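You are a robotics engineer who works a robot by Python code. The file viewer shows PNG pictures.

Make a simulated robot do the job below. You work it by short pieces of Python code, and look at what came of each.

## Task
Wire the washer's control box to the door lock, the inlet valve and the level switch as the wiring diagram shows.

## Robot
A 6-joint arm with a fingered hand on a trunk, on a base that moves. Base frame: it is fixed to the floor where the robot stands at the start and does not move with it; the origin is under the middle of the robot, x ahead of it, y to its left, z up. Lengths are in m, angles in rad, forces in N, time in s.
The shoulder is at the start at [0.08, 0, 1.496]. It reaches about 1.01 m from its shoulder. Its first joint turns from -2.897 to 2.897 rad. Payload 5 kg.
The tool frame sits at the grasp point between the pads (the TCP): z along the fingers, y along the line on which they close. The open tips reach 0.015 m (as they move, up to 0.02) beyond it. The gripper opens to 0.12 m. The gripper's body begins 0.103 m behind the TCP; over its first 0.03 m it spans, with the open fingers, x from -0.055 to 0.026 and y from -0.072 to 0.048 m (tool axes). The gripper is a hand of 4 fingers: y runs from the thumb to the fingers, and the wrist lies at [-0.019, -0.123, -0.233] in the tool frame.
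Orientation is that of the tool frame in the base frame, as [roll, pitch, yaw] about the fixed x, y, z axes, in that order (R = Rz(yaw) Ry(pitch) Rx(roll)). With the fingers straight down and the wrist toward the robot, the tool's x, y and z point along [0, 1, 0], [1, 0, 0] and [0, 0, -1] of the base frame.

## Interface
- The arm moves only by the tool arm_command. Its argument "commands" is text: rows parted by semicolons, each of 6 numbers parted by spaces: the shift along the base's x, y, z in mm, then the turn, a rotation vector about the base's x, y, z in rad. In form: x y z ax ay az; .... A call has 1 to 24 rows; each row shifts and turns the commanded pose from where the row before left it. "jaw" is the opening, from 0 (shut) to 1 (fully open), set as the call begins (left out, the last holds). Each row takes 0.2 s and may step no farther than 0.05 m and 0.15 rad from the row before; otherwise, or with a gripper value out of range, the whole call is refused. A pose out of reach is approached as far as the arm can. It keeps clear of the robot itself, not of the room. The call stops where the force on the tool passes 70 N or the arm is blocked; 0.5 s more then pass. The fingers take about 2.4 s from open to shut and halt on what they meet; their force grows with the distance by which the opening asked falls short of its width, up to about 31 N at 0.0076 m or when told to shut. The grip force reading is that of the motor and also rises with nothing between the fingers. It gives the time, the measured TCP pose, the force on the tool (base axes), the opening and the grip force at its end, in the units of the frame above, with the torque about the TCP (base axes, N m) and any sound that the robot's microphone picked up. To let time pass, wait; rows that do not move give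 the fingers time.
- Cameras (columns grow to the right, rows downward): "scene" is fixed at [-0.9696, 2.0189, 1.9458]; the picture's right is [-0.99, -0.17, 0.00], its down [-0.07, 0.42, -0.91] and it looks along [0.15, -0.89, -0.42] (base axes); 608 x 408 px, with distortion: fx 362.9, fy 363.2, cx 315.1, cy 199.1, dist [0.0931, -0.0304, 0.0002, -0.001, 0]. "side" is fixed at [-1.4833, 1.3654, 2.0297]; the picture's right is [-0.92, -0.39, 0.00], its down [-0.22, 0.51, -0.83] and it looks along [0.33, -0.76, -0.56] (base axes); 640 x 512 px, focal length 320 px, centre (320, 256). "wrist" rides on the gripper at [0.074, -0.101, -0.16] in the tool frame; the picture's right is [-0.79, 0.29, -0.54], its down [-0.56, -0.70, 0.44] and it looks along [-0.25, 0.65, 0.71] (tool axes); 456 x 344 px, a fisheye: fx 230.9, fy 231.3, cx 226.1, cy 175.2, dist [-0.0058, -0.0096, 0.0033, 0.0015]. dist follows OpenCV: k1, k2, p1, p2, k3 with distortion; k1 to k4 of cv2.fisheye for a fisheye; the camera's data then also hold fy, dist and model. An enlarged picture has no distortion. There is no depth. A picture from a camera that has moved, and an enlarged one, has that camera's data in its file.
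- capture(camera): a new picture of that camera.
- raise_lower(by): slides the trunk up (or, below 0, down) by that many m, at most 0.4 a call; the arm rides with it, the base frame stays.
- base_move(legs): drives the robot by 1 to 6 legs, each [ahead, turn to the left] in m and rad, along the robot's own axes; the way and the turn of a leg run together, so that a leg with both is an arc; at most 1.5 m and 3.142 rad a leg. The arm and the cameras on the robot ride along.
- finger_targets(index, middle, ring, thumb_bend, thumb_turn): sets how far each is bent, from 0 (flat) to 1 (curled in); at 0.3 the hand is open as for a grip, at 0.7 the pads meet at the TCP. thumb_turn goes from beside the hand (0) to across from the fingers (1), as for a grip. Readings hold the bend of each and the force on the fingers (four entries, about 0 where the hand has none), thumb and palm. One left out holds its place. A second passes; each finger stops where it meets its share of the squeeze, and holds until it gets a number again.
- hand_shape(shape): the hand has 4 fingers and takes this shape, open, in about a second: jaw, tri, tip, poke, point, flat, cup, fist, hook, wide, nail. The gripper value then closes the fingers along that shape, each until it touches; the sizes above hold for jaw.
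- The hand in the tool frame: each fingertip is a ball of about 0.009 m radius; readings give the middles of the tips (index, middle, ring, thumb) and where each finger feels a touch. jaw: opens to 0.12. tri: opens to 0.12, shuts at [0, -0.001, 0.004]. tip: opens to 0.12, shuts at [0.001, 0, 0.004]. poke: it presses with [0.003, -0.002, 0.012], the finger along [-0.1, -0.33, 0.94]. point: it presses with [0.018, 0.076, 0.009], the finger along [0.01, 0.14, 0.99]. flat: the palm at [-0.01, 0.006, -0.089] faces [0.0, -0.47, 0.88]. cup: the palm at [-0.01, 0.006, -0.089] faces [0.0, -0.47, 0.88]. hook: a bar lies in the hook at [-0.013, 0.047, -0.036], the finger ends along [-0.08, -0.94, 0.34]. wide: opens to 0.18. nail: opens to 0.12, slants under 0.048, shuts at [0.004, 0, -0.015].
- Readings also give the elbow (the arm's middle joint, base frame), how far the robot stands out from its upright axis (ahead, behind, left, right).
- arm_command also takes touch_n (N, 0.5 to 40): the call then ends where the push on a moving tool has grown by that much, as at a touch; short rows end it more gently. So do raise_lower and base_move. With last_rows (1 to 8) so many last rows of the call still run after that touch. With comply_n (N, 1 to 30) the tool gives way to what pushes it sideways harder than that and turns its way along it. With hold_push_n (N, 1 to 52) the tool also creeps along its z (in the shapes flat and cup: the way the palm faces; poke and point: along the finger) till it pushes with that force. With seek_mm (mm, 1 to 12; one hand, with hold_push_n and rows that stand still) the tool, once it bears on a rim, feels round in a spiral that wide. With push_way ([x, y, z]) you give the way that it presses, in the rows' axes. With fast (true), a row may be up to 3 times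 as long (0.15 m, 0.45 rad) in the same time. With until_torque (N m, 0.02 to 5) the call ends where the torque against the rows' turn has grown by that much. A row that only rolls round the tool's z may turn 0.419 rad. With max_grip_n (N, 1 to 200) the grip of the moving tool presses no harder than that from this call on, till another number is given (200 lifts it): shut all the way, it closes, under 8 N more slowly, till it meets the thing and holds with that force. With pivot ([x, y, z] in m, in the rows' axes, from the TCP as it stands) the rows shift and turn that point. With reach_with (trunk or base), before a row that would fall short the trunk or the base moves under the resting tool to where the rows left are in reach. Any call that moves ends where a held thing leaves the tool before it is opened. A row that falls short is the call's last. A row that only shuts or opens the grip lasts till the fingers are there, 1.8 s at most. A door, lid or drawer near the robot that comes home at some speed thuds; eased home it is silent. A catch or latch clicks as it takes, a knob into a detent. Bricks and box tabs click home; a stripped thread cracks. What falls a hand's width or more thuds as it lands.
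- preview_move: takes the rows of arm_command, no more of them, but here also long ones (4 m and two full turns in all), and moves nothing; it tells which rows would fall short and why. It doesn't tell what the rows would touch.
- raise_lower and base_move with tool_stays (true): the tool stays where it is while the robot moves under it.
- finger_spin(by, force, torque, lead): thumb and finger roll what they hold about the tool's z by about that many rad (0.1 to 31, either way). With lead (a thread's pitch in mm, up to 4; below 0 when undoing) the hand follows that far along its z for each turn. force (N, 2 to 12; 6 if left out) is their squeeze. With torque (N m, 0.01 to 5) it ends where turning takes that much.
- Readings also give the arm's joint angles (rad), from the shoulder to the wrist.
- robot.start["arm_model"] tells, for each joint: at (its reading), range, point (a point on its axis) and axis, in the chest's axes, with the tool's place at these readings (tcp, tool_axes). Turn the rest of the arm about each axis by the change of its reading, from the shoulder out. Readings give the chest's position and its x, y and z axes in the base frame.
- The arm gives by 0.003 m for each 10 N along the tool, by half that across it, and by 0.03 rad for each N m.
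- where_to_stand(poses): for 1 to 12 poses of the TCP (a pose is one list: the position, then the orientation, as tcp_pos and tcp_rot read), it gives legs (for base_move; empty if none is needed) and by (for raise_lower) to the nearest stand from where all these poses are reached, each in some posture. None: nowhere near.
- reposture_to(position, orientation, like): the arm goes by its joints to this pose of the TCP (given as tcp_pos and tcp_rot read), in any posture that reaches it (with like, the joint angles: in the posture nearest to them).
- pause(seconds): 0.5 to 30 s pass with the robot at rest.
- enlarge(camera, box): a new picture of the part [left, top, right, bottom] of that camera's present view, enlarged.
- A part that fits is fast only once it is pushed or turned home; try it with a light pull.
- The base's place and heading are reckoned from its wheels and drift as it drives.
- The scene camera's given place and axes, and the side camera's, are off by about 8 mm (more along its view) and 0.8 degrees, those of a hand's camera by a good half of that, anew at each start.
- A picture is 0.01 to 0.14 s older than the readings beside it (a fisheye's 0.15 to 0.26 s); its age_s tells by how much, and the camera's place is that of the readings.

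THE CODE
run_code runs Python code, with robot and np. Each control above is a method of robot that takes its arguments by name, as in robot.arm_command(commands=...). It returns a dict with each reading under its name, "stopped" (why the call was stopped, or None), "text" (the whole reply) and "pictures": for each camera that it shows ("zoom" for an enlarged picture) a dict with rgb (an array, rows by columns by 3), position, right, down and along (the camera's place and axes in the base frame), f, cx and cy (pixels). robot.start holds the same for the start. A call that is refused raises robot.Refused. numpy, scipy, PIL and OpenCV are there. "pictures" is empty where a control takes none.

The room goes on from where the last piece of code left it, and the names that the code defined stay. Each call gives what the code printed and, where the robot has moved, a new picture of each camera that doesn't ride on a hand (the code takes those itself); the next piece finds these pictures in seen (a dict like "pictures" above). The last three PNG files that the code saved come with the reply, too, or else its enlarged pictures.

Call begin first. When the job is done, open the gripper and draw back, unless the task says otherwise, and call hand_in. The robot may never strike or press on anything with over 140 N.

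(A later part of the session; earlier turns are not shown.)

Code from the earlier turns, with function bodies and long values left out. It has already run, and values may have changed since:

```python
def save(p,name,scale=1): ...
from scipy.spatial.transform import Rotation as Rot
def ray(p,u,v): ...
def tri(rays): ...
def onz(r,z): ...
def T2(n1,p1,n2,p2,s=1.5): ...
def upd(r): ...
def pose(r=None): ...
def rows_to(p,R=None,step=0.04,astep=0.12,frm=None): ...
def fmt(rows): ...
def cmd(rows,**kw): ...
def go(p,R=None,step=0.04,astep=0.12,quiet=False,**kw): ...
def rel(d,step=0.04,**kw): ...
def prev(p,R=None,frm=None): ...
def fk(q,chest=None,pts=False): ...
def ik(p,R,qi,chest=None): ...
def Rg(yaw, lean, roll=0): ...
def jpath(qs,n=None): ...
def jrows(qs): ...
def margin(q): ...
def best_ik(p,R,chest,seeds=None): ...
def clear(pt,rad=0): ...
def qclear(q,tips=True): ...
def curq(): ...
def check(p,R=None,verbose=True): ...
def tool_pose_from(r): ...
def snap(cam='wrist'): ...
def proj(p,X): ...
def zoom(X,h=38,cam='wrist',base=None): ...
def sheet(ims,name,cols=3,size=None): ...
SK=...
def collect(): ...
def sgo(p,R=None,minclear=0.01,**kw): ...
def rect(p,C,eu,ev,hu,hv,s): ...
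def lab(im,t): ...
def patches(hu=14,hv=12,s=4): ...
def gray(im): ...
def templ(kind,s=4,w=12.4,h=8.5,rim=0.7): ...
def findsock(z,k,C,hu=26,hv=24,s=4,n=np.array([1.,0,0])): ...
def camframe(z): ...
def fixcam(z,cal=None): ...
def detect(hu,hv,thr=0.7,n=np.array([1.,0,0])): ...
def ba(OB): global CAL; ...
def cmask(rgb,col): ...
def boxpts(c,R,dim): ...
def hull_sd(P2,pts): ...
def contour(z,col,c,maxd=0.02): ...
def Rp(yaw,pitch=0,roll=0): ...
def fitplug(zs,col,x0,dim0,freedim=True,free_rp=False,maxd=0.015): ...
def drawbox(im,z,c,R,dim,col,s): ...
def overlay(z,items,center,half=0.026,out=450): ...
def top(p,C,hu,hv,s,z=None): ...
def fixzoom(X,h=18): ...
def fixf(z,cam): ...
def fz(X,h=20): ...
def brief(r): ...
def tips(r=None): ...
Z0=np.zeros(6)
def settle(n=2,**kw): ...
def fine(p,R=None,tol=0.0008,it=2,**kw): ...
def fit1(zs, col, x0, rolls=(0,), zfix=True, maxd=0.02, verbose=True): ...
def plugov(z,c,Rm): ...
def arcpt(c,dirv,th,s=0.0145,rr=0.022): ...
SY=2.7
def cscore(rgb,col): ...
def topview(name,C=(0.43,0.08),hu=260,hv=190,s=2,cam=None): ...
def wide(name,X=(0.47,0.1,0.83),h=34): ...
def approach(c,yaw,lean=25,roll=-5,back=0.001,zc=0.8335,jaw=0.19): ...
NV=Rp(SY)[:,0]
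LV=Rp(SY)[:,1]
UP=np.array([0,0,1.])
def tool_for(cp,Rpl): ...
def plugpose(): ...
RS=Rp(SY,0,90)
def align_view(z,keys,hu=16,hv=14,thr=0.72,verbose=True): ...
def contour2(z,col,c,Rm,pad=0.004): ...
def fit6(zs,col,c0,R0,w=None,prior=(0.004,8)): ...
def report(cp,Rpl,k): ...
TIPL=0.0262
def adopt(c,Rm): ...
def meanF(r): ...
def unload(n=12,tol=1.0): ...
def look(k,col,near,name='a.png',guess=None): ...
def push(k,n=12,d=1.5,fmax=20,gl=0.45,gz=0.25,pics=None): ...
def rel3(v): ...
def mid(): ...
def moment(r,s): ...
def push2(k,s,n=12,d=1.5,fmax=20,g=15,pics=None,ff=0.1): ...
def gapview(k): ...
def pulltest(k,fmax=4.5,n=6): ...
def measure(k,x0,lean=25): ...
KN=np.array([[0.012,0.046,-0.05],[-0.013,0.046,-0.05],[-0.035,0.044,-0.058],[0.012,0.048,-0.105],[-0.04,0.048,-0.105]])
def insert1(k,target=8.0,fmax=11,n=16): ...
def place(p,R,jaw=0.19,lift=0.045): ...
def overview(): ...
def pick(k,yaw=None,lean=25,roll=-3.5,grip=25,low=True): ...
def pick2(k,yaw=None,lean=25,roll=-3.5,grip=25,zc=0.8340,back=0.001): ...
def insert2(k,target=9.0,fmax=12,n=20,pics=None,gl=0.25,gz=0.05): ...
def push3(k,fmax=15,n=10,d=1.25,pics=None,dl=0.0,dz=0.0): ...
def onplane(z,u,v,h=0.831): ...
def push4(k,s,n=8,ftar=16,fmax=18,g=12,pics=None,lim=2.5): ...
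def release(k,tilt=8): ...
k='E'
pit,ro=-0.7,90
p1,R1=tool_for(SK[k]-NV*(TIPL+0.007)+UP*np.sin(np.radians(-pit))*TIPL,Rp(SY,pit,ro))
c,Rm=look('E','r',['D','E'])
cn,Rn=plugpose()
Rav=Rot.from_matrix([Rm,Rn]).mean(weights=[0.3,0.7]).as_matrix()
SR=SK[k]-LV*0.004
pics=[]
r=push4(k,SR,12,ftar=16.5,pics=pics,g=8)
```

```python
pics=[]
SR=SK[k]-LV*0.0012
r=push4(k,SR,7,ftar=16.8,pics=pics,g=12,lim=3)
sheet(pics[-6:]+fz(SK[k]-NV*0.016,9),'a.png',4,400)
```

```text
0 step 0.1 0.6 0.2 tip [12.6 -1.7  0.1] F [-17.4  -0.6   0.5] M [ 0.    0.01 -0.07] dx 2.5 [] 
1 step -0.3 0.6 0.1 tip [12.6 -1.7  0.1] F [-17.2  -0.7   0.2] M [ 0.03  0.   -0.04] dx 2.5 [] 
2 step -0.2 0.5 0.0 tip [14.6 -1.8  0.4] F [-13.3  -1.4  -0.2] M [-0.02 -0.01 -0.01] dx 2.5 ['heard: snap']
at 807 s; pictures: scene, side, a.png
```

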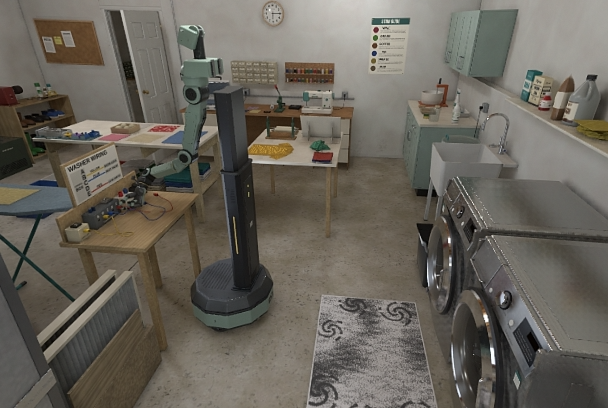

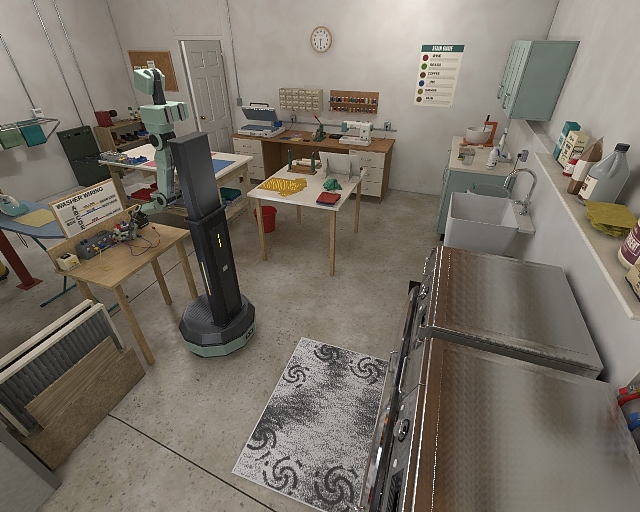

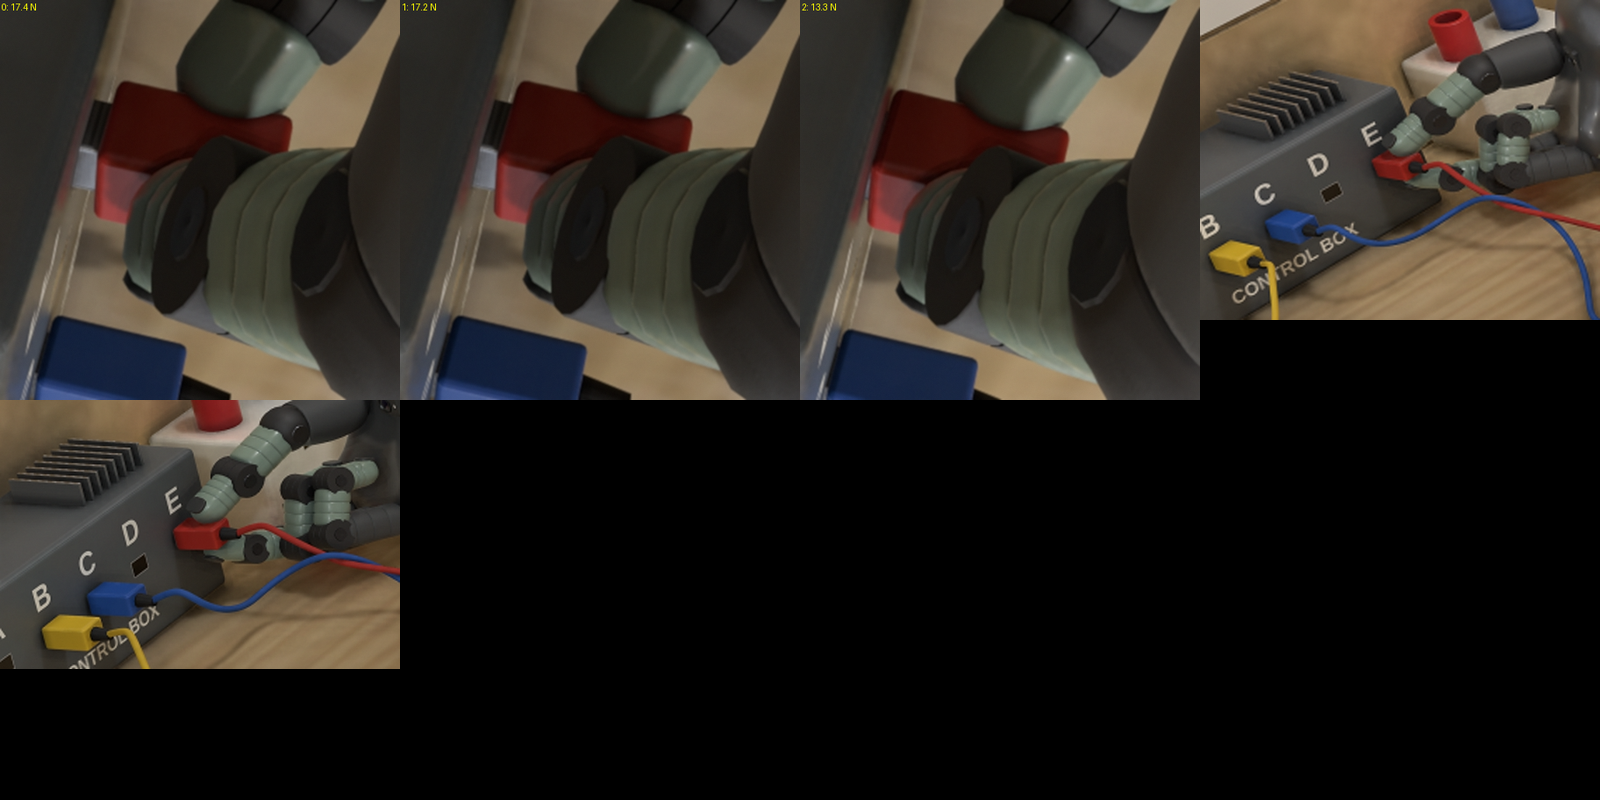

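```python
release('E')
wide('c.png',(0.5,0.08,0.84),34)
```

```text
unload [-8.3  0.1 -0.8] [-0.01, -0.04, 0.03] [0.5878 0.1798 0.8707]
 unload [-4.1  1.  -1.1] [-0.03, -0.05, 0.05] [0.5879 0.182  0.872 ]
 unload [-2.   2.1 -2. ] [-0.04, -0.07, 0.04] [0.5876 0.182  0.8723]
 unload [-1.7  2.1 -0.9] [-0.03, -0.04, 0.05] [0.5875 0.1819 0.8722]
 unload [ 0.5  1.4 -0.6] [0.0, -0.04, 0.03] [0.5879 0.1811 0.871 ]
 unload [ 2.5 -0.3 -0.2] [-0.04, -0.08, -0.05] [0.5869 0.1819 0.8722]
 unload [ 1.4 -0.3  0.4] [0.0, -0.05, -0.06] [0.5873 0.1819 0.8721]
 unload [-1.1 -0.5  0.8] [-0.02, -0.07, 0.01] [0.588  0.1821 0.8711]
 unload [-0.4 -1.7 -0.2] [-0.02, -0.02, -0.02] [0.5879 0.1825 0.871 ]
 unload [-0.1 -0.8 -0.2] [-0.02, -0.05, -0.02] [0.588  0.1823 0.871 ]
 pull [-0.1 -0.1 -0.1] [ 2.3 -0.   0.3] []
 pull [-0.3 -0.1  0.2] [ 4.   0.  -2.1] []
 pull [-0.7 -0.2 -0.2] [ 5.6 -0.4 -2.2] []
 unload [ 4.   0.6 -1. ] [-0.02, -0.01, -0.05] [0.5876 0.1816 0.8704]
 unload [-0.3 -0.8 -1.1] [-0.01, 0.03, -0.02] [0.5884 0.181  0.8702]
 unload [-0.4 -0.5 -0.7] [-0.04, 0.02, 0.0] [0.5885 0.1808 0.8701]
t 822.8 pos [0.5885 0.181  0.8701] rot [-1.629  0.091 -0.374] F [0.1, -0.3, 0.0] T [-0.01, 0.01, -0.03] gap 0.0226 gf 0.1 ff [0.0, 0.1, 0.0, 0.1, 0.0, 0.0] stop None
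   >> mean force: [-0.06, -0.21, -0.2]
t 824.1 pos [0.5892 0.1794 0.8699] rot [-1.754  0.032 -0.382] F [0.0, 0.3, -0.2] T [-0.02, -0.03, 0.0] gap 0.0226 gf 0.1 ff [0.1, 0.1, 0.1, 0.0, 0.0, 0.0] stop None
t 825.5 pos [0.5877 0.1587 0.8746] rot [-1.751  0.033 -0.384] F [0.5, 0.4, 0.8] T [-0.01, 0.01, -0.01] gap 0.0226 gf 0.1 ff [0.1, 0.0, 0.0, 0.0, 0.1, 0.0] stop None
t 826.8 pos [0.5802 0.148  0.894 ] rot [-1.754  0.033 -0.383] F [-0.9, 0.5, 0.2] T [0.02, 0.03, 0.0] gap 0.0226 gf 0.2 ff [0.0, 0.0, 0.1, 0.0, 0.0, 0.0] stop None
t 828.2 pos [0.5659 0.1487 0.9439] rot [-1.76   0.034 -0.379] F [1.0, -1.2, 0.5] T [-0.03, 0.04, -0.01] gap 0.0226 gf 0.1 ff [0.0, 0.0, 0.0, 0.0, 0.0, 0.0] stop None
at 828 s; pictures: scene, side, a.png, c.png
```

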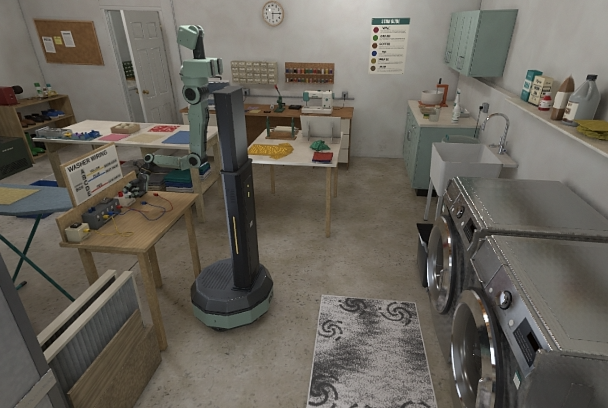

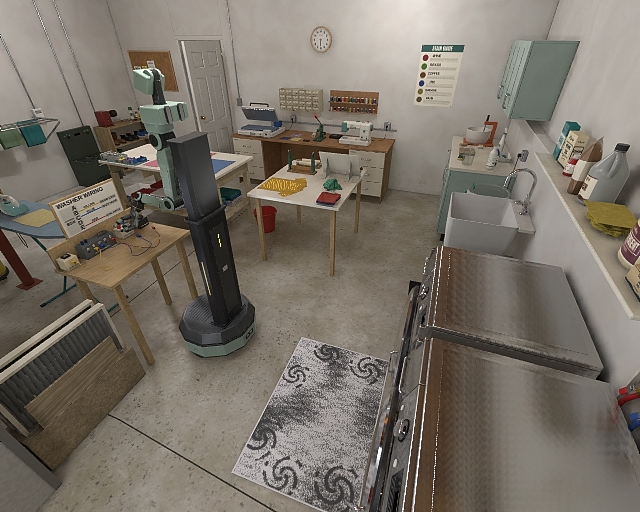

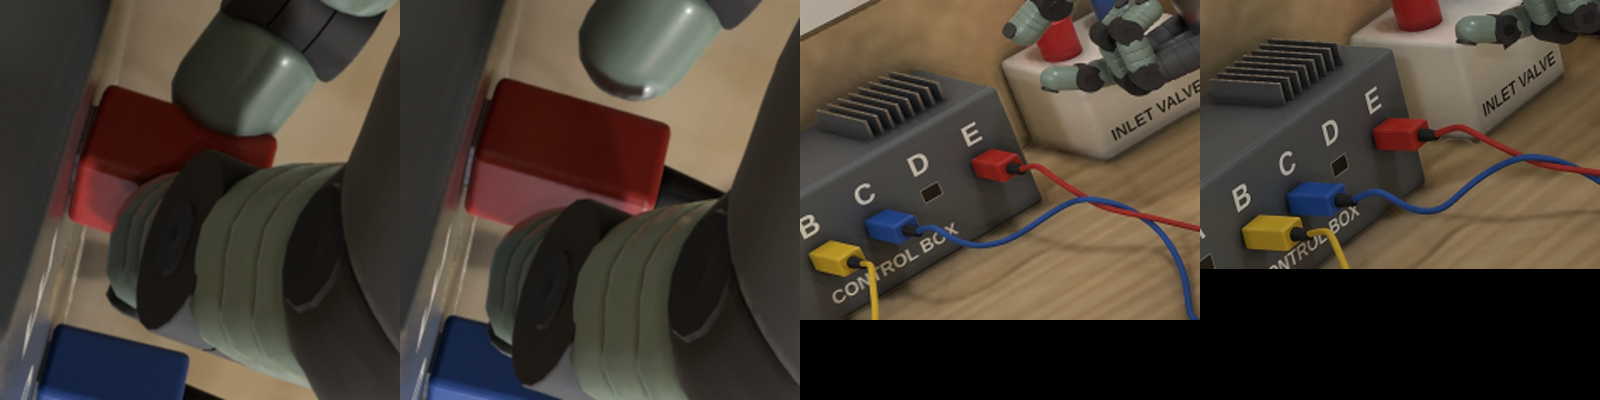

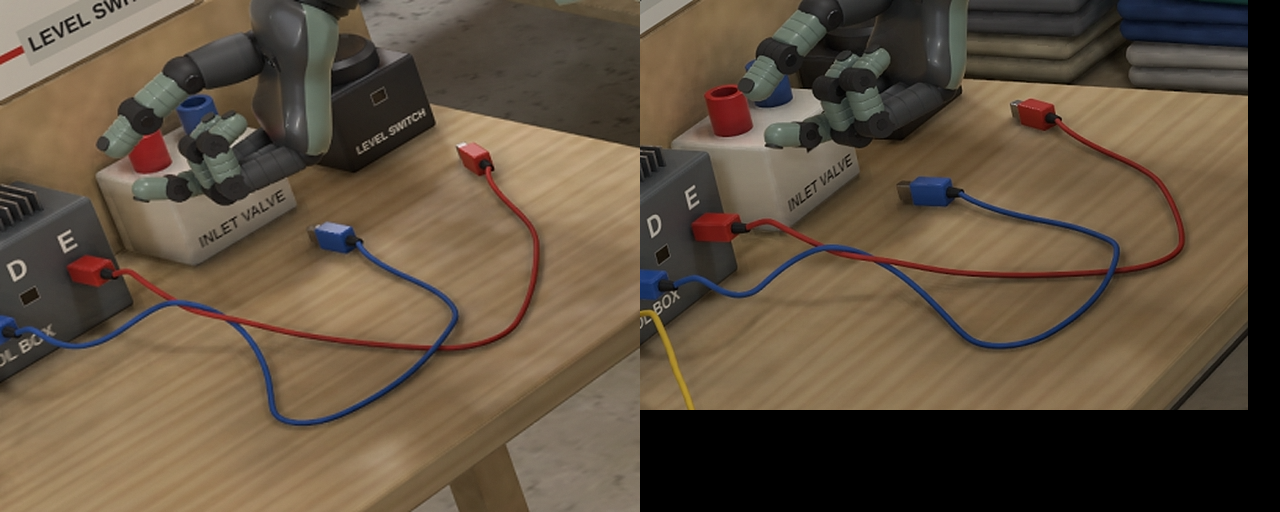

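```python
zs=fz(np.array((0.5,0.08,0.84)),34)
print(onplane(zs[0],337,237),onplane(zs[1],931-640,191),'r2',onplane(zs[0],478,158),onplane(zs[1],1037-640,114))
sgo([0.52,0.11,0.96],quiet=True,minclear=-0.03)
sgo([0.51,0.07,0.95],Rg(5,25,-3.5),quiet=True)
o=measure('b2',[0.538,0.042,0.8312,5])
```

```text
[0.5346 0.0411 0.831 ] [0.5357 0.0409 0.831 ] r2 [ 0.5329 -0.0958  0.831 ] [ 0.5332 -0.0954  0.831 ]
 roll 0 cost 11.5 [0.5343 0.0408 0.8312 4.963 ] med 0.83 1
 roll 0 cost 6.2 [0.5361 0.0399 0.8312 4.1424] med 0.45 1
 roll 0 cost 18.3 [0.5359 0.0402 0.8312 4.6634] med 0.51 2
 roll 90 cost 22.4 [0.536  0.0392 0.8296 5.2009] med 0.44 2
at 835 s; pictures: scene, side, m.png
```

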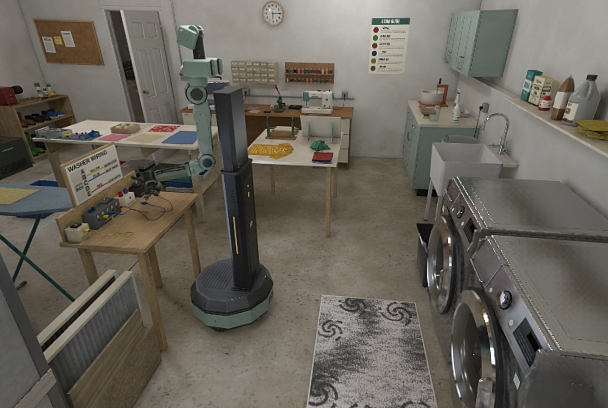

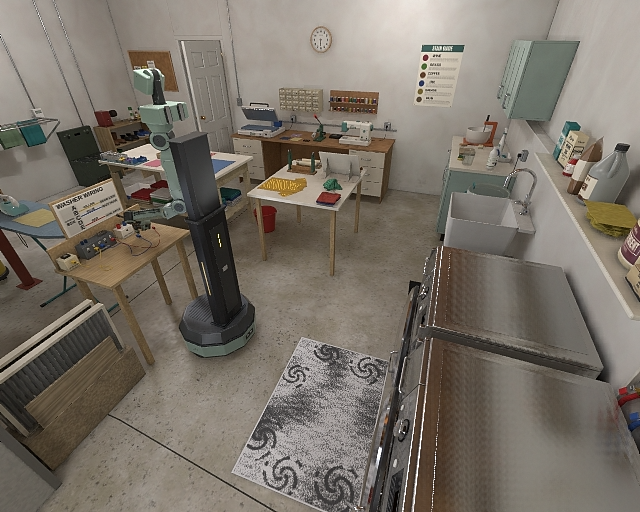

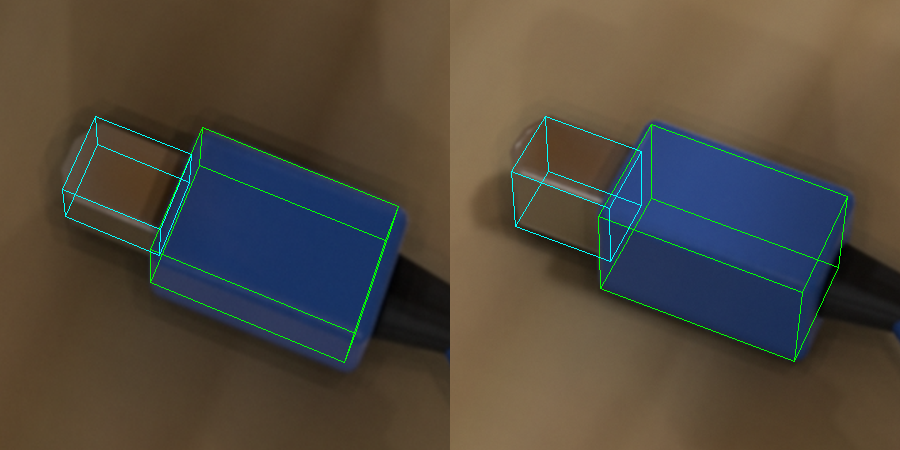

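```python
pick2('b2',zc=0.8342,grip=25,back=0.002,lift=0.02)
r=settle(5); brief(r); print(r['fingertips'])
k='valve'
pt,Rt=tool_for(SK[k]-NV*(TIPL+0.02)+UP*0.013,RS)
print(pt,'knuckles',(KN@Rt.T+pt).round(3).tolist())
check(pt,Rt); check(*tool_for(SK[k]-NV*(0.008),Rp(SY,0,93)))
```

```text
t 840.2 pos [0.5314 0.0385 0.8554] rot [ 3.079 -0.435  0.032] F [0.4, 0.2, -0.7] T [-0.01, -0.01, 0.01] gap 0.024 gf 0.0 ff [0.0, 0.0, 0.0, 0.0, 0.1, 0.0] stop None
   >> mean force: [-0.23, -0.23, -0.28]
t 842.6 pos [0.5312 0.0383 0.8382] rot [ 3.083 -0.436  0.03 ] F [0.6, 0.5, -0.3] T [-0.01, -0.02, -0.02] gap 0.024 gf 0.1 ff [0.0, 0.0, 0.0, 0.0, 0.0, 0.0] stop None
   >> mean force: [0.17, 0.01, 0.19]
tips [0.5352 0.0187 0.8358 0.5323 0.0603 0.8344] want [0.5339 0.0402 0.8342]
t 845.5 pos [0.5312 0.0383 0.8381] rot [ 3.079 -0.437  0.031] F [0.0, -0.5, -0.6] T [0.02, 0.01, 0.01] gap 0.0103 gf 25.3 ff [23.5, 0.0, 0.1, 0.0, 23.5, 0.0] stop None
   >> mean force: [-0.19, 0.2, -0.38] | touch: [[0.0016, 0.0067, 0.0041], -, -, [0.0003, -0.0069, 0.0031]]
[[0.002, 0.0123, 0.0043], [-0.0109, -0.0033, -0.0695], [-0.0333, -0.0068, -0.0766], [0.0006, -0.0141, 0.0033]] [0.5349 0.0259 0.8358 0.5331 0.0522 0.8346]
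pinch yaw 3.9 plug yaw 4.663413012697833 offset [-2. -0.  4.]
t 846.8 pos [0.5284 0.0378 0.8582] rot [ 3.081 -0.437  0.032] F [0.6, -0.2, 0.5] T [0.02, 0.0, 0.01] gap 0.0103 gf 25.3 ff [23.3, 0.0, 0.0, 0.1, 23.3, 0.0] stop None
   >> touch: [[0.0026, 0.0068, 0.0046], -, -, [0.0011, -0.0068, 0.0033]]
t 847.4 pos [0.5287 0.0379 0.8582] rot [ 3.082 -0.436  0.03 ] F [-0.7, -0.3, 0.1] T [-0.04, 0.02, -0.02] gap 0.0103 gf 25.3 ff [21.7, 0.0, 0.1, 0.1, 21.7, 0.0] stop None
   >> mean force: [-0.05, -0.18, -0.46] | touch: [[0.0029, 0.007, 0.0033], -, -, [0.0024, -0.0067, 0.0032]]
t 848.5 pos [0.5287 0.0379 0.8582] rot [ 3.082 -0.436  0.03 ] F [-0.2, -0.3, -0.2] T [-0.01, -0.01, 0.01] gap 0.0103 gf 24.5 ff [21.7, 0.1, 0.1, 0.0, 21.7, 0.0] stop None
   >> mean force: [0.1, -0.16, -0.14] | touch: [[0.0028, 0.0064, 0.004], -, -, [0.0029, -0.0068, 0.0031]]
[[0.0033, 0.0114, 0.0037], [-0.0109, -0.0033, -0.0695], [-0.0323, -0.0053, -0.0781], [0.0008, -0.0143, 0.0029]]
[0.5612 0.048  0.8847] knuckles [[0.55, -0.005, 0.842], [0.527, 0.004, 0.843], [0.504, 0.005, 0.847], [0.53, -0.056, 0.845], [0.482, -0.037, 0.847]]
check err 0.0000 margin 0.60 clear -0.026 elbow x 0.10 [ 0.38  0.15  0.    1.13  0.86 -1.4   1.39]
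check err 0.0000 margin 0.61 clear -0.043 elbow x 0.11 [ 0.36  0.3   0.    0.83  0.94 -1.32  1.29]
at 849 s; pictures: scene, side, a.png
```

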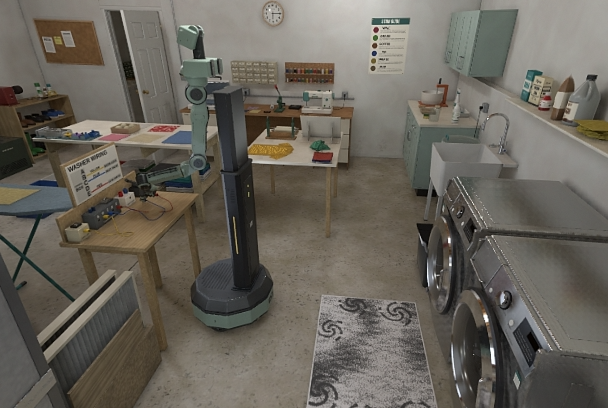

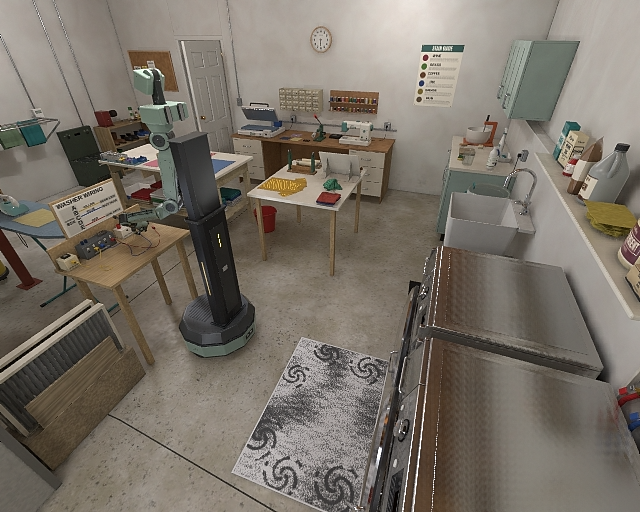

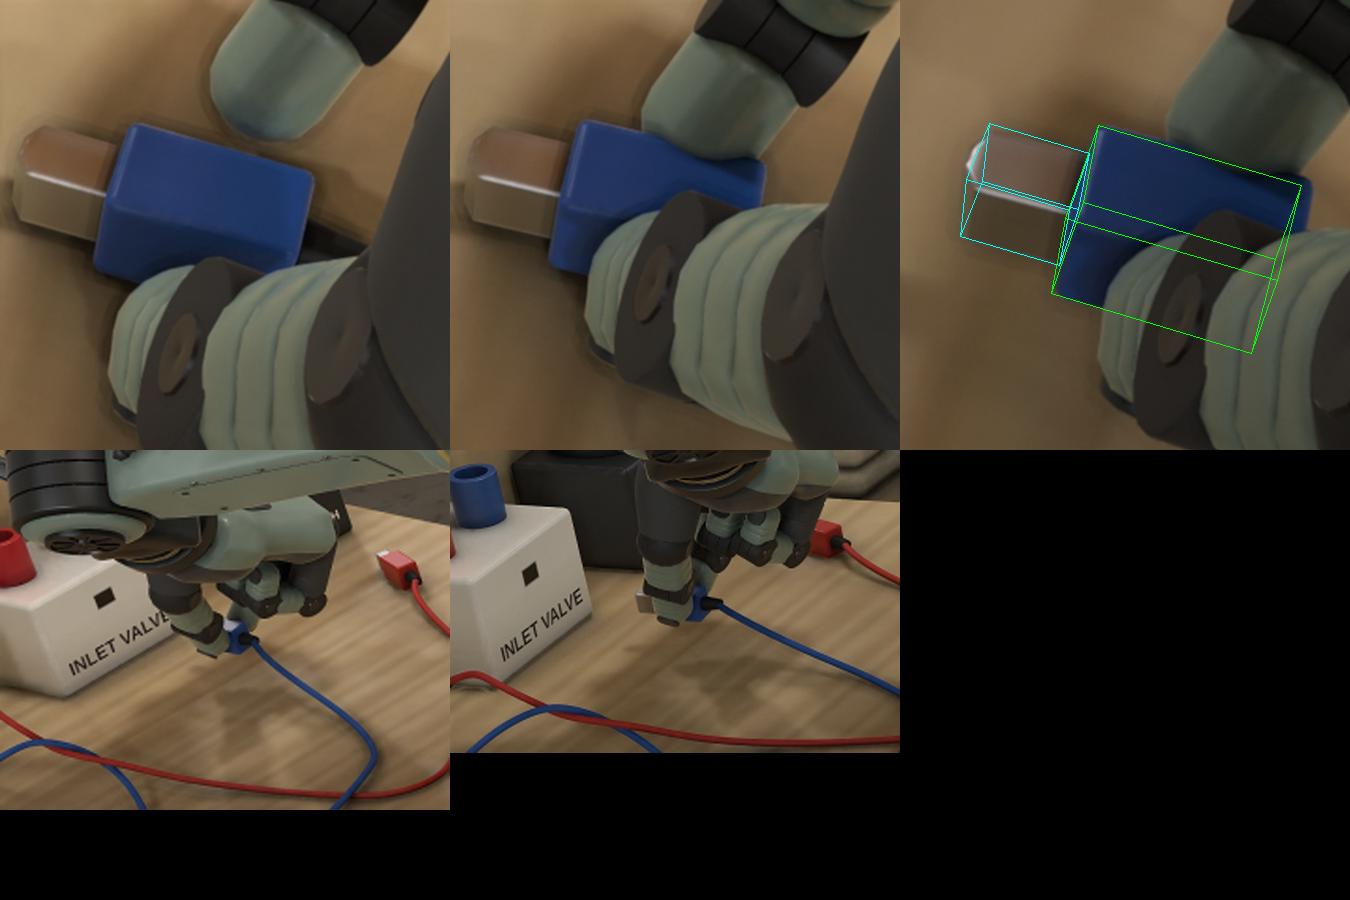

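```python
sgo([0.53,0.04,0.885],Rg(2,25,10),step=0.008,astep=0.08,quiet=True,minclear=-0.02)
sgo([0.535,0.046,0.905],Rt,step=0.008,astep=0.08,minclear=-0.02)
r=go(pt+UP*0.008,Rt,step=0.006,touch_n=3,quiet=True)
r=go(pt,Rt,step=0.003,touch_n=3,quiet=True); r=settle(3); brief(r)
c,Rm=look('valve','b',['valve'])
wide('c.png',(0.53,0.0,0.84),24)
```

```text
t 853.7 pos [0.535  0.0473 0.9056] rot [-1.653  0.04  -0.383] F [0.1, -0.8, -1.2] T [0.01, 0.0, 0.0] gap 0.0102 gf 25.0 ff [22.3, 0.1, 0.1, 0.0, 22.1, 0.0] stop None
   >> touch: [[0.0024, 0.0077, 0.004], -, -, [0.0038, -0.007, 0.0033]]
t 857.0 pos [0.5617 0.0503 0.884 ] rot [-1.648  0.031 -0.394] F [-0.6, -0.9, -0.6] T [0.02, -0.04, 0.03] gap 0.0102 gf 24.7 ff [22.7, 0.0, 0.0, 0.0, 22.6, 0.1] stop None
   >> mean force: [0.06, 0.18, -0.09] | touch: [[0.0024, 0.0068, 0.0041], -, -, [0.0019, -0.0076, 0.0029]]
  view [('valve', 0.96, [1.0, -1.3, -1.5])]
  view [('valve', 0.98, [0.3, 1.3, -0.9])]
  view [('valve', 0.98, [0.4, 0.7, -0.7])]
fit delta [-1.9  1.3  1.9 -3.9 -0.5 -0.9  0.8] med 0.2
nominal: tip vs socket (along,left,up) mm [-19.4   2.1  12.5] rot err (roll,pitch-down,yaw-left) deg [-0.  -0.4 -0.2]
seen:    tip vs socket (along,left,up) mm [-21.3   3.1  14.5] rot err (roll,pitch-down,yaw-left) deg [-3.9 -0.8 -1.1]
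at 857 s; pictures: scene, side, a.png, c.png
```

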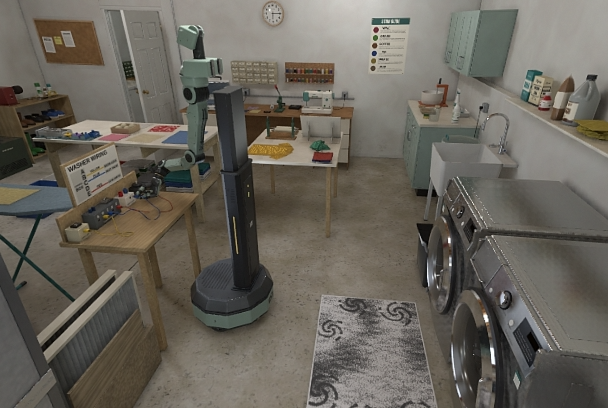

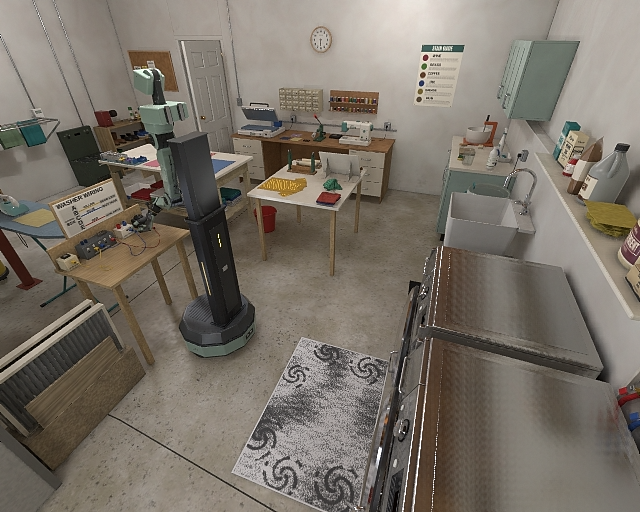

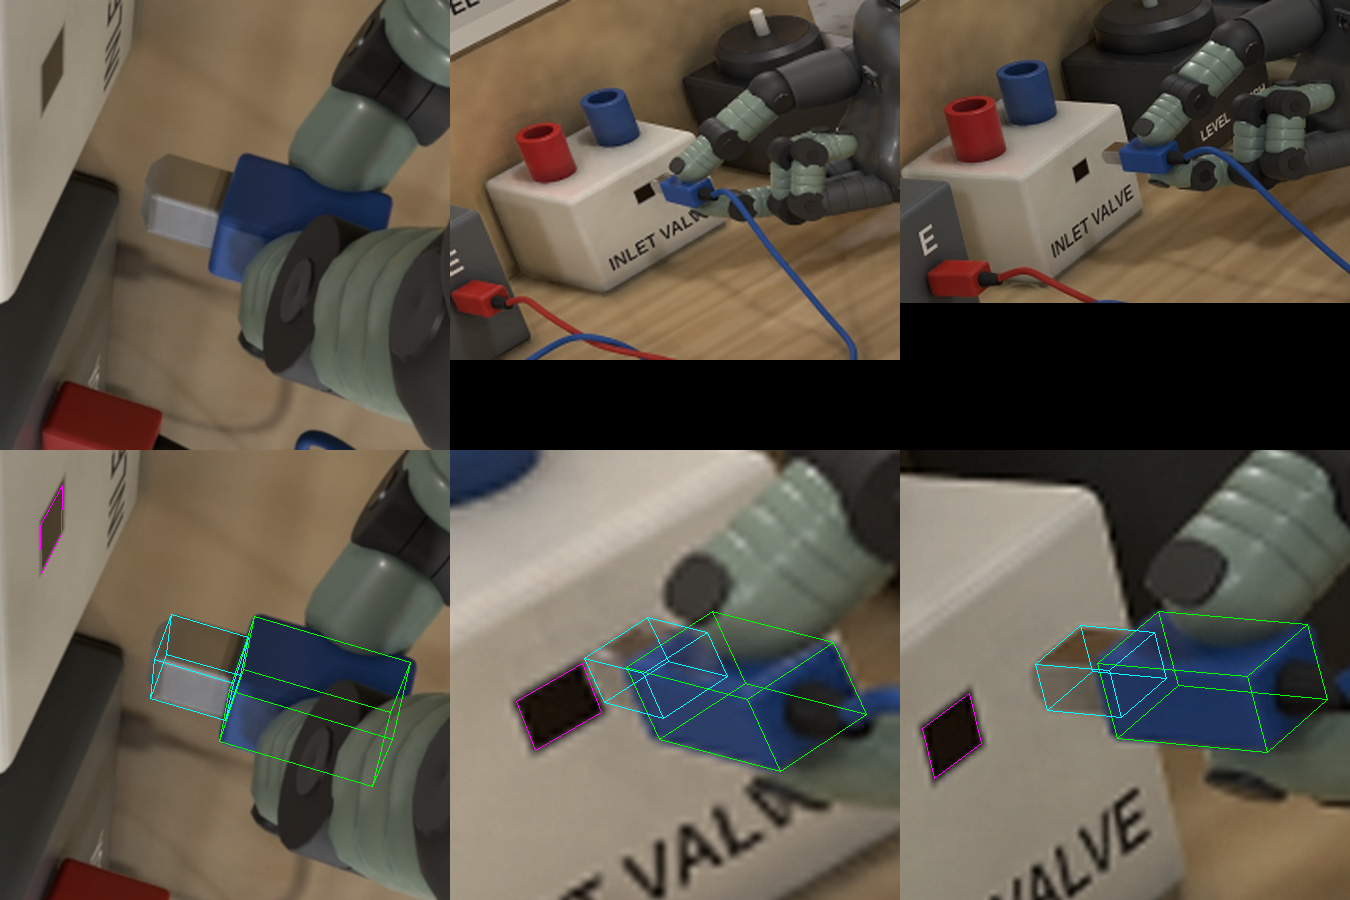

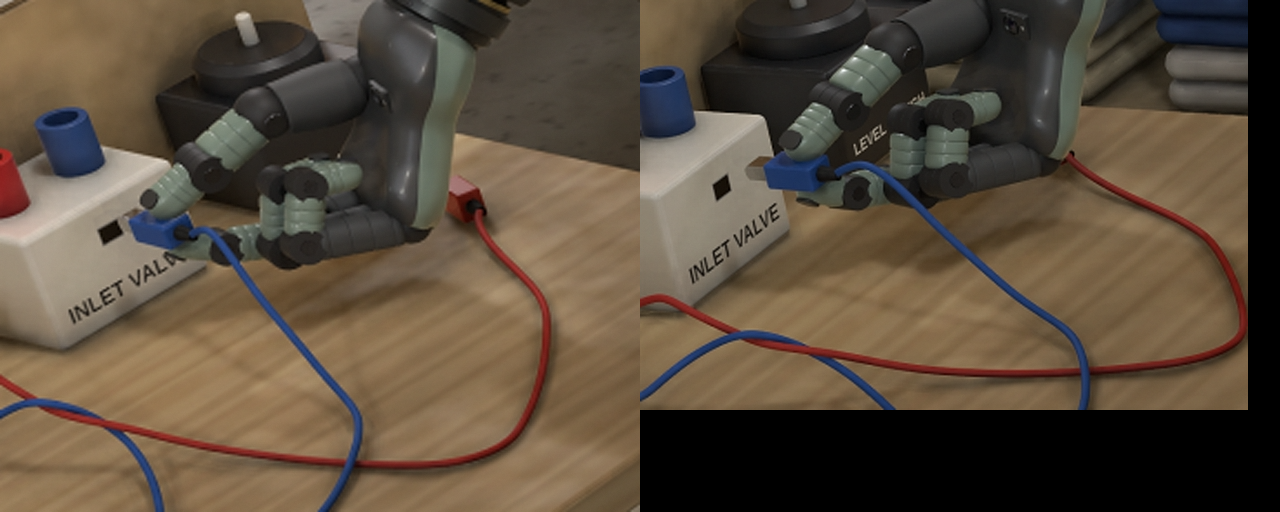

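```python
adopt(c,Rm)
pit,ro=0,89.3
p1,R1=tool_for(SK[k]-NV*(TIPL+0.007),Rp(SY,pit,ro))
print('knuckles',(KN@R1.T+p1).round(3).tolist())
r=go(p1+UP*0.008-NV*0.004,R1,step=0.004,astep=0.03,touch_n=3,quiet=True)
r=go(p1,R1,step=0.002,touch_n=3); r=settle(3); brief(r)
c,Rm=look('valve','b',['valve'])
```

```text
knuckles [[0.566, -0.004, 0.824], [0.543, 0.005, 0.826], [0.519, 0.006, 0.83], [0.546, -0.055, 0.824], [0.498, -0.036, 0.828]]
t 859.8 pos [0.5745 0.0459 0.8692] rot [-1.599  0.07  -0.368] F [-0.1, 1.0, 0.1] T [0.01, 0.02, 0.0] gap 0.0102 gf 25.2 ff [22.7, 0.0, 0.1, 0.1, 22.6, 0.0] stop None
   >> touch: [[0.0031, 0.0072, 0.003], -, -, [0.0022, -0.0073, 0.0023]]
t 860.5 pos [0.5748 0.0462 0.8695] rot [-1.6    0.069 -0.378] F [0.0, -0.8, -0.4] T [-0.01, 0.03, 0.01] gap 0.0102 gf 24.9 ff [22.8, 0.0, 0.1, 0.0, 22.6, 0.0] stop None
   >> mean force: [0.39, 0.35, 0.08] | touch: [[0.0032, 0.0067, 0.0043], -, -, [0.0019, -0.0069, 0.0034]]
  view []
  view [('valve', 0.89, [0.4, 1.1, -0.5])]
  view [('valve', 0.97, [0.3, 0.6, -0.7])]
fit delta [ 1.6  0.3 -1.8  3.7  0.3  0.2  1. ] med 0.17
nominal: tip vs socket (along,left,up) mm [-8.4 -1.4  0.1] rot err (roll,pitch-down,yaw-left) deg [-0.5  0.1 -0.3]
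seen:    tip vs socket (along,left,up) mm [-6.8 -1.1 -1.8] rot err (roll,pitch-down,yaw-left) deg [ 3.1  0.2 -0.1]
at 861 s; pictures: scene, side, a.png
```

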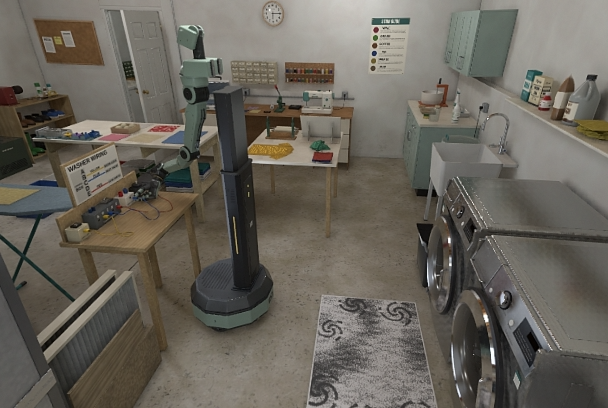

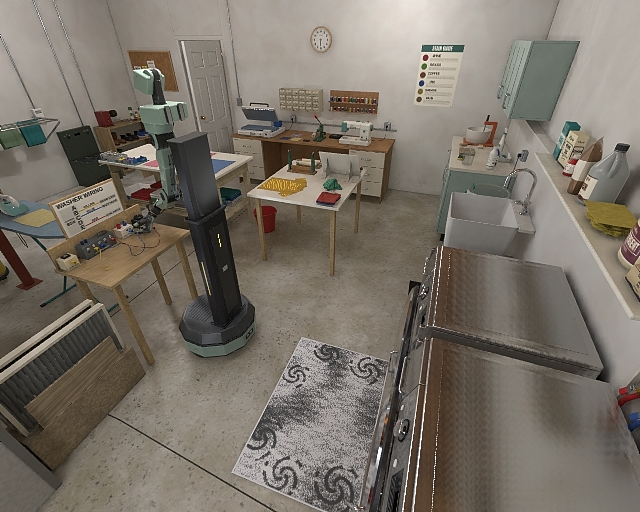

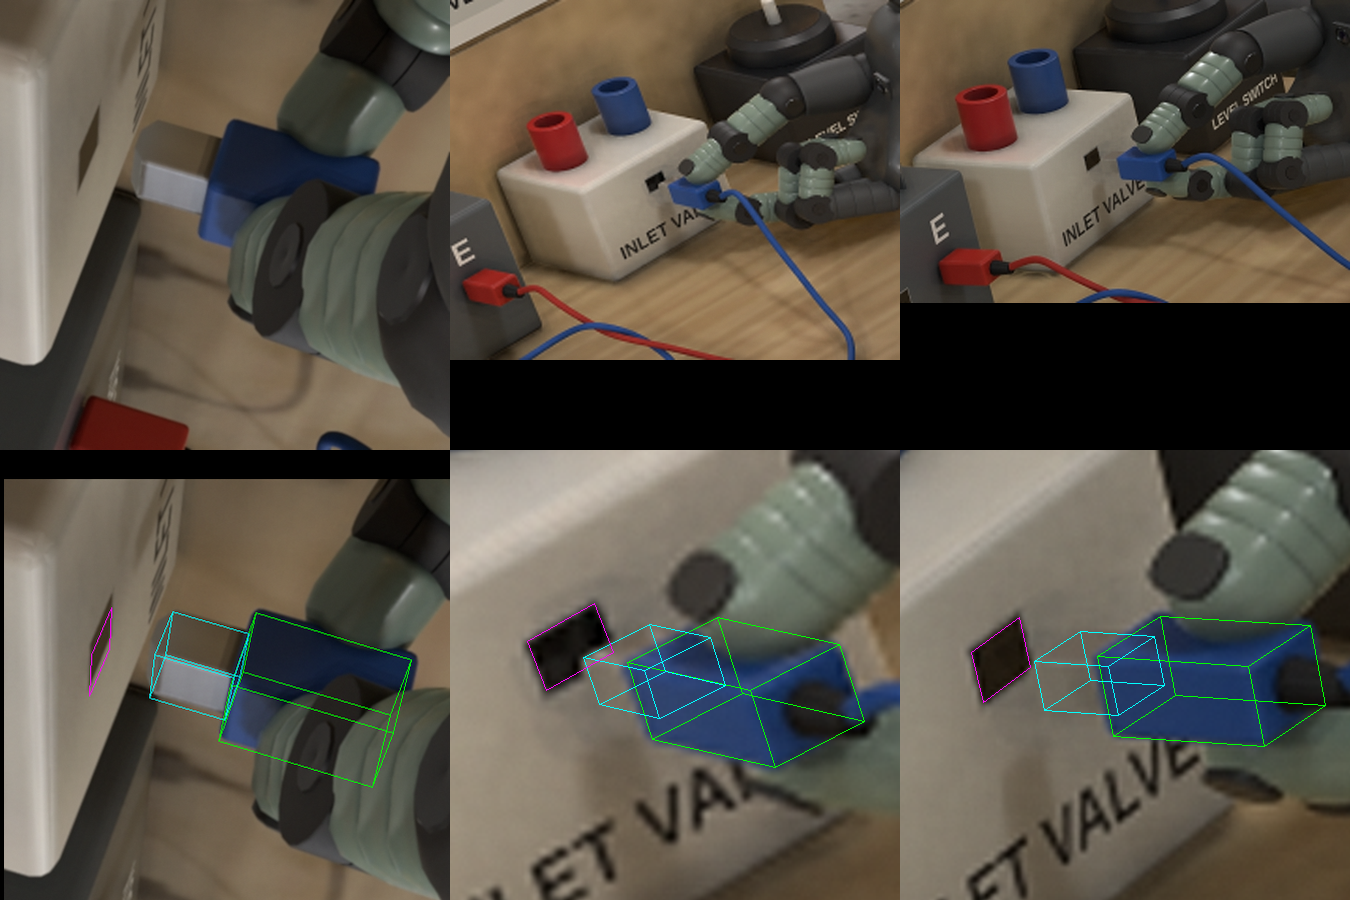

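```python
cn,Rn=plugpose()
Rav=Rot.from_matrix([Rm,Rn]).mean(weights=[0.5,0.5]).as_matrix()
adopt(c*0.55+cn*0.45,Rav); report(*plugpose(),k)
p1,R1=tool_for(SK[k]-NV*(TIPL+0.008),Rp(SY,0,90))
r=go(p1,R1,step=0.002,astep=0.02); r=settle(4); brief(r)
c,Rm=look('valve','b',['valve'])
```

```text
tip vs socket (along,left,up) mm [-7.5 -1.2 -1. ] rot err (roll,pitch-down,yaw-left) deg [ 1.3  0.1 -0.2]
t 861.2 pos [0.5751 0.0493 0.8707] rot [-1.621  0.057 -0.37 ] F [-0.8, -0.3, -0.5] T [0.03, 0.0, -0.02] gap 0.0102 gf 24.9 ff [22.7, 0.1, 0.0, 0.0, 22.7, 0.0] stop None
   >> touch: [[0.003, 0.0064, 0.0046], -, -, [0.0015, -0.0066, 0.0032]]
t 862.1 pos [0.5754 0.0491 0.8707] rot [-1.62   0.057 -0.371] F [0.5, 0.6, -1.0] T [0.02, 0.01, -0.01] gap 0.0102 gf 25.5 ff [22.7, 0.1, 0.0, 0.0, 22.6, 0.1] stop None
   >> mean force: [0.0, -0.09, -0.36] | touch: [[0.0036, 0.0071, 0.0042], -, -, [0.0029, -0.0074, 0.0037]]
  view []
  view [('valve', 0.87, [0.4, 1.0, -0.4])]
  view [('valve', 0.97, [0.4, 0.7, -0.7])]
fit delta [-0.3 -1.1 -1.1  1.2  0.9  0.5  0.9] med 0.19
nominal: tip vs socket (along,left,up) mm [-6.9  1.9  0.1] rot err (roll,pitch-down,yaw-left) deg [-0.  -0.   0.3]
seen:    tip vs socket (along,left,up) mm [-7.3  1.1 -1.4] rot err (roll,pitch-down,yaw-left) deg [1.2 0.9 0.8]
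at 862 s; pictures: scene, side, a.png
```

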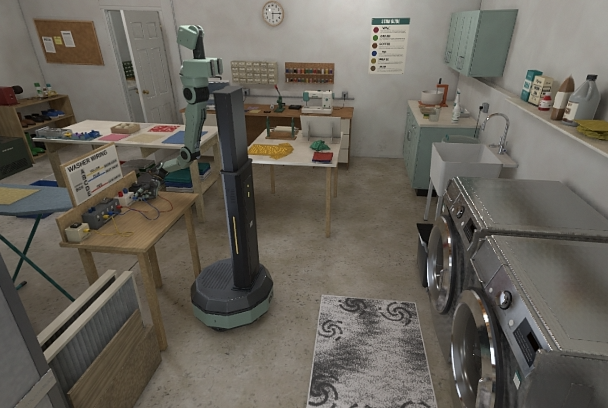

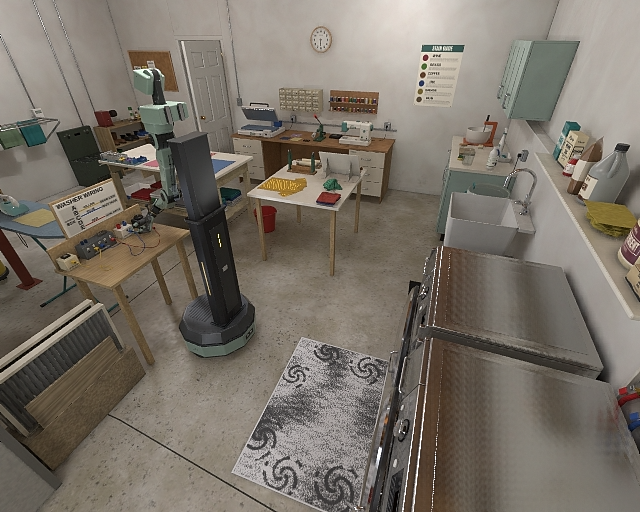

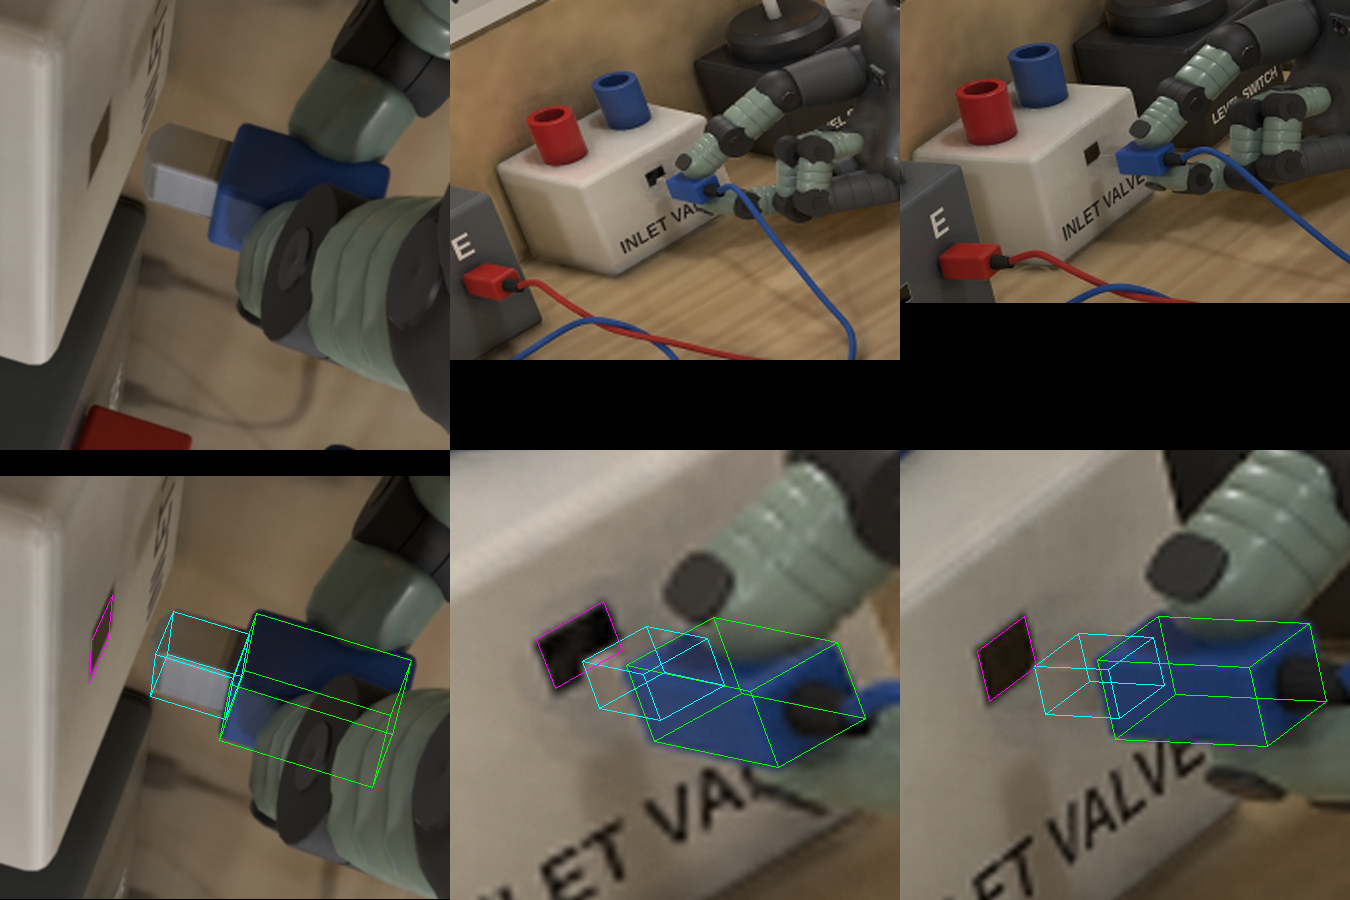

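```python
cn,Rn=plugpose()
Rav=Rot.from_matrix([Rm,Rn]).mean(weights=[0.5,0.5]).as_matrix()
adopt(c*0.8+cn*0.2,Rav); report(*plugpose(),k)
r=cmd([np.r_[-LV*0.5+UP*1.1+NV*0.5,0,0,0],Z0,Z0]); report(*plugpose(),k)
pics=[]
r=insert2(k,9.5,11,pics=pics)
SR=SK[k]-LV*0.002; print(moment(r,SR))
sheet(pics[-6:]+fz(SK[k]-NV*0.016,9),'a.png',4,400)
```

```text
tip vs socket (along,left,up) mm [-7.2  1.2 -1. ] rot err (roll,pitch-down,yaw-left) deg [0.6 0.4 0.5]
tip vs socket (along,left,up) mm [-6.4 -1.  -0.8] rot err (roll,pitch-down,yaw-left) deg [0.6 0.5 0.5]
0 tip [-6.9  0.1  0.4] F [ 0.2 -0.1 -0. ] [0.04, 0.02, 0.01] 22.7 22.6 [] 
1 tip [-3.9 -1.  -0.2] F [ 0.   0.2 -0.3] [-0.02, 0.04, 0.02] 22.8 22.6 [] 
2 tip [-1.3 -0.5 -0.7] F [-0.2 -0.1  0.1] [0.04, 0.01, 0.01] 22.7 22.6 [] 
3 tip [ 0.1  0.1 -0.2] F [ 0.5 -0.1  0.1] [-0.01, 0.0, -0.02] 22.7 22.6 [] 
4 tip [1.3 0.8 0.2] F [-0.1  0.1  0.2] [0.03, 0.04, 0.0] 22.6 22.4 [] 
5 tip [ 2.3 -0.6 -0.1] F [-0.7 -0.2 -0.8] [-0.05, 0.03, 0.02] 23.5 22.1 [] 
6 tip [ 2.6 -0.8 -0.2] F [-1.6 -0.4 -2.1] [-0.04, 0.08, -0.02] 24.1 21.9 [] 
7 tip [ 3.7 -1.1 -0. ] F [-3.2 -0.7 -1.4] [-0.03, 0.08, -0.04] 23.9 22.1 [] 
8 tip [ 3.6 -0.6 -1. ] F [-4.  -0.6 -1.9] [-0.05, 0.04, 0.04] 24.2 22.0 [] 
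9 tip [ 5.3 -1.7 -0.6] F [-4.8 -1.1 -1.5] [-0.06, 0.05, 0.05] 24.0 22.3 [] 
10 tip [ 7.5 -1.7 -1.1] F [-3.8 -1.  -1.1] [-0.03, 0.01, 0.01] 23.8 22.5 [] 
11 tip [ 8.9 -1.7 -1.2] F [-6.  -1.  -0.6] [0.03, 0.03, 0.02] 22.8 22.3 [] 
12 tip [ 9.5 -1.9 -1.5] F [-6.9 -1.5 -0.8] [0.0, 0.02, 0.04] 23.3 22.3 [] 
13 tip [ 9.4 -1.5 -2.9] F [-8.  -0.7 -1.4] [-0.04, 0.07, 0.05] 23.3 22.4 [] 
14 tip [ 9.7 -1.4 -3. ] F [-9.  -1.  -0.3] [-0.05, -0.02, 0.09] 23.6 23.6 [] 
(array([-8.98, -1.45, -0.27]), array([-0.0529,  0.0057,  0.0494]))
at 877 s; pictures: scene, side, a.png
```

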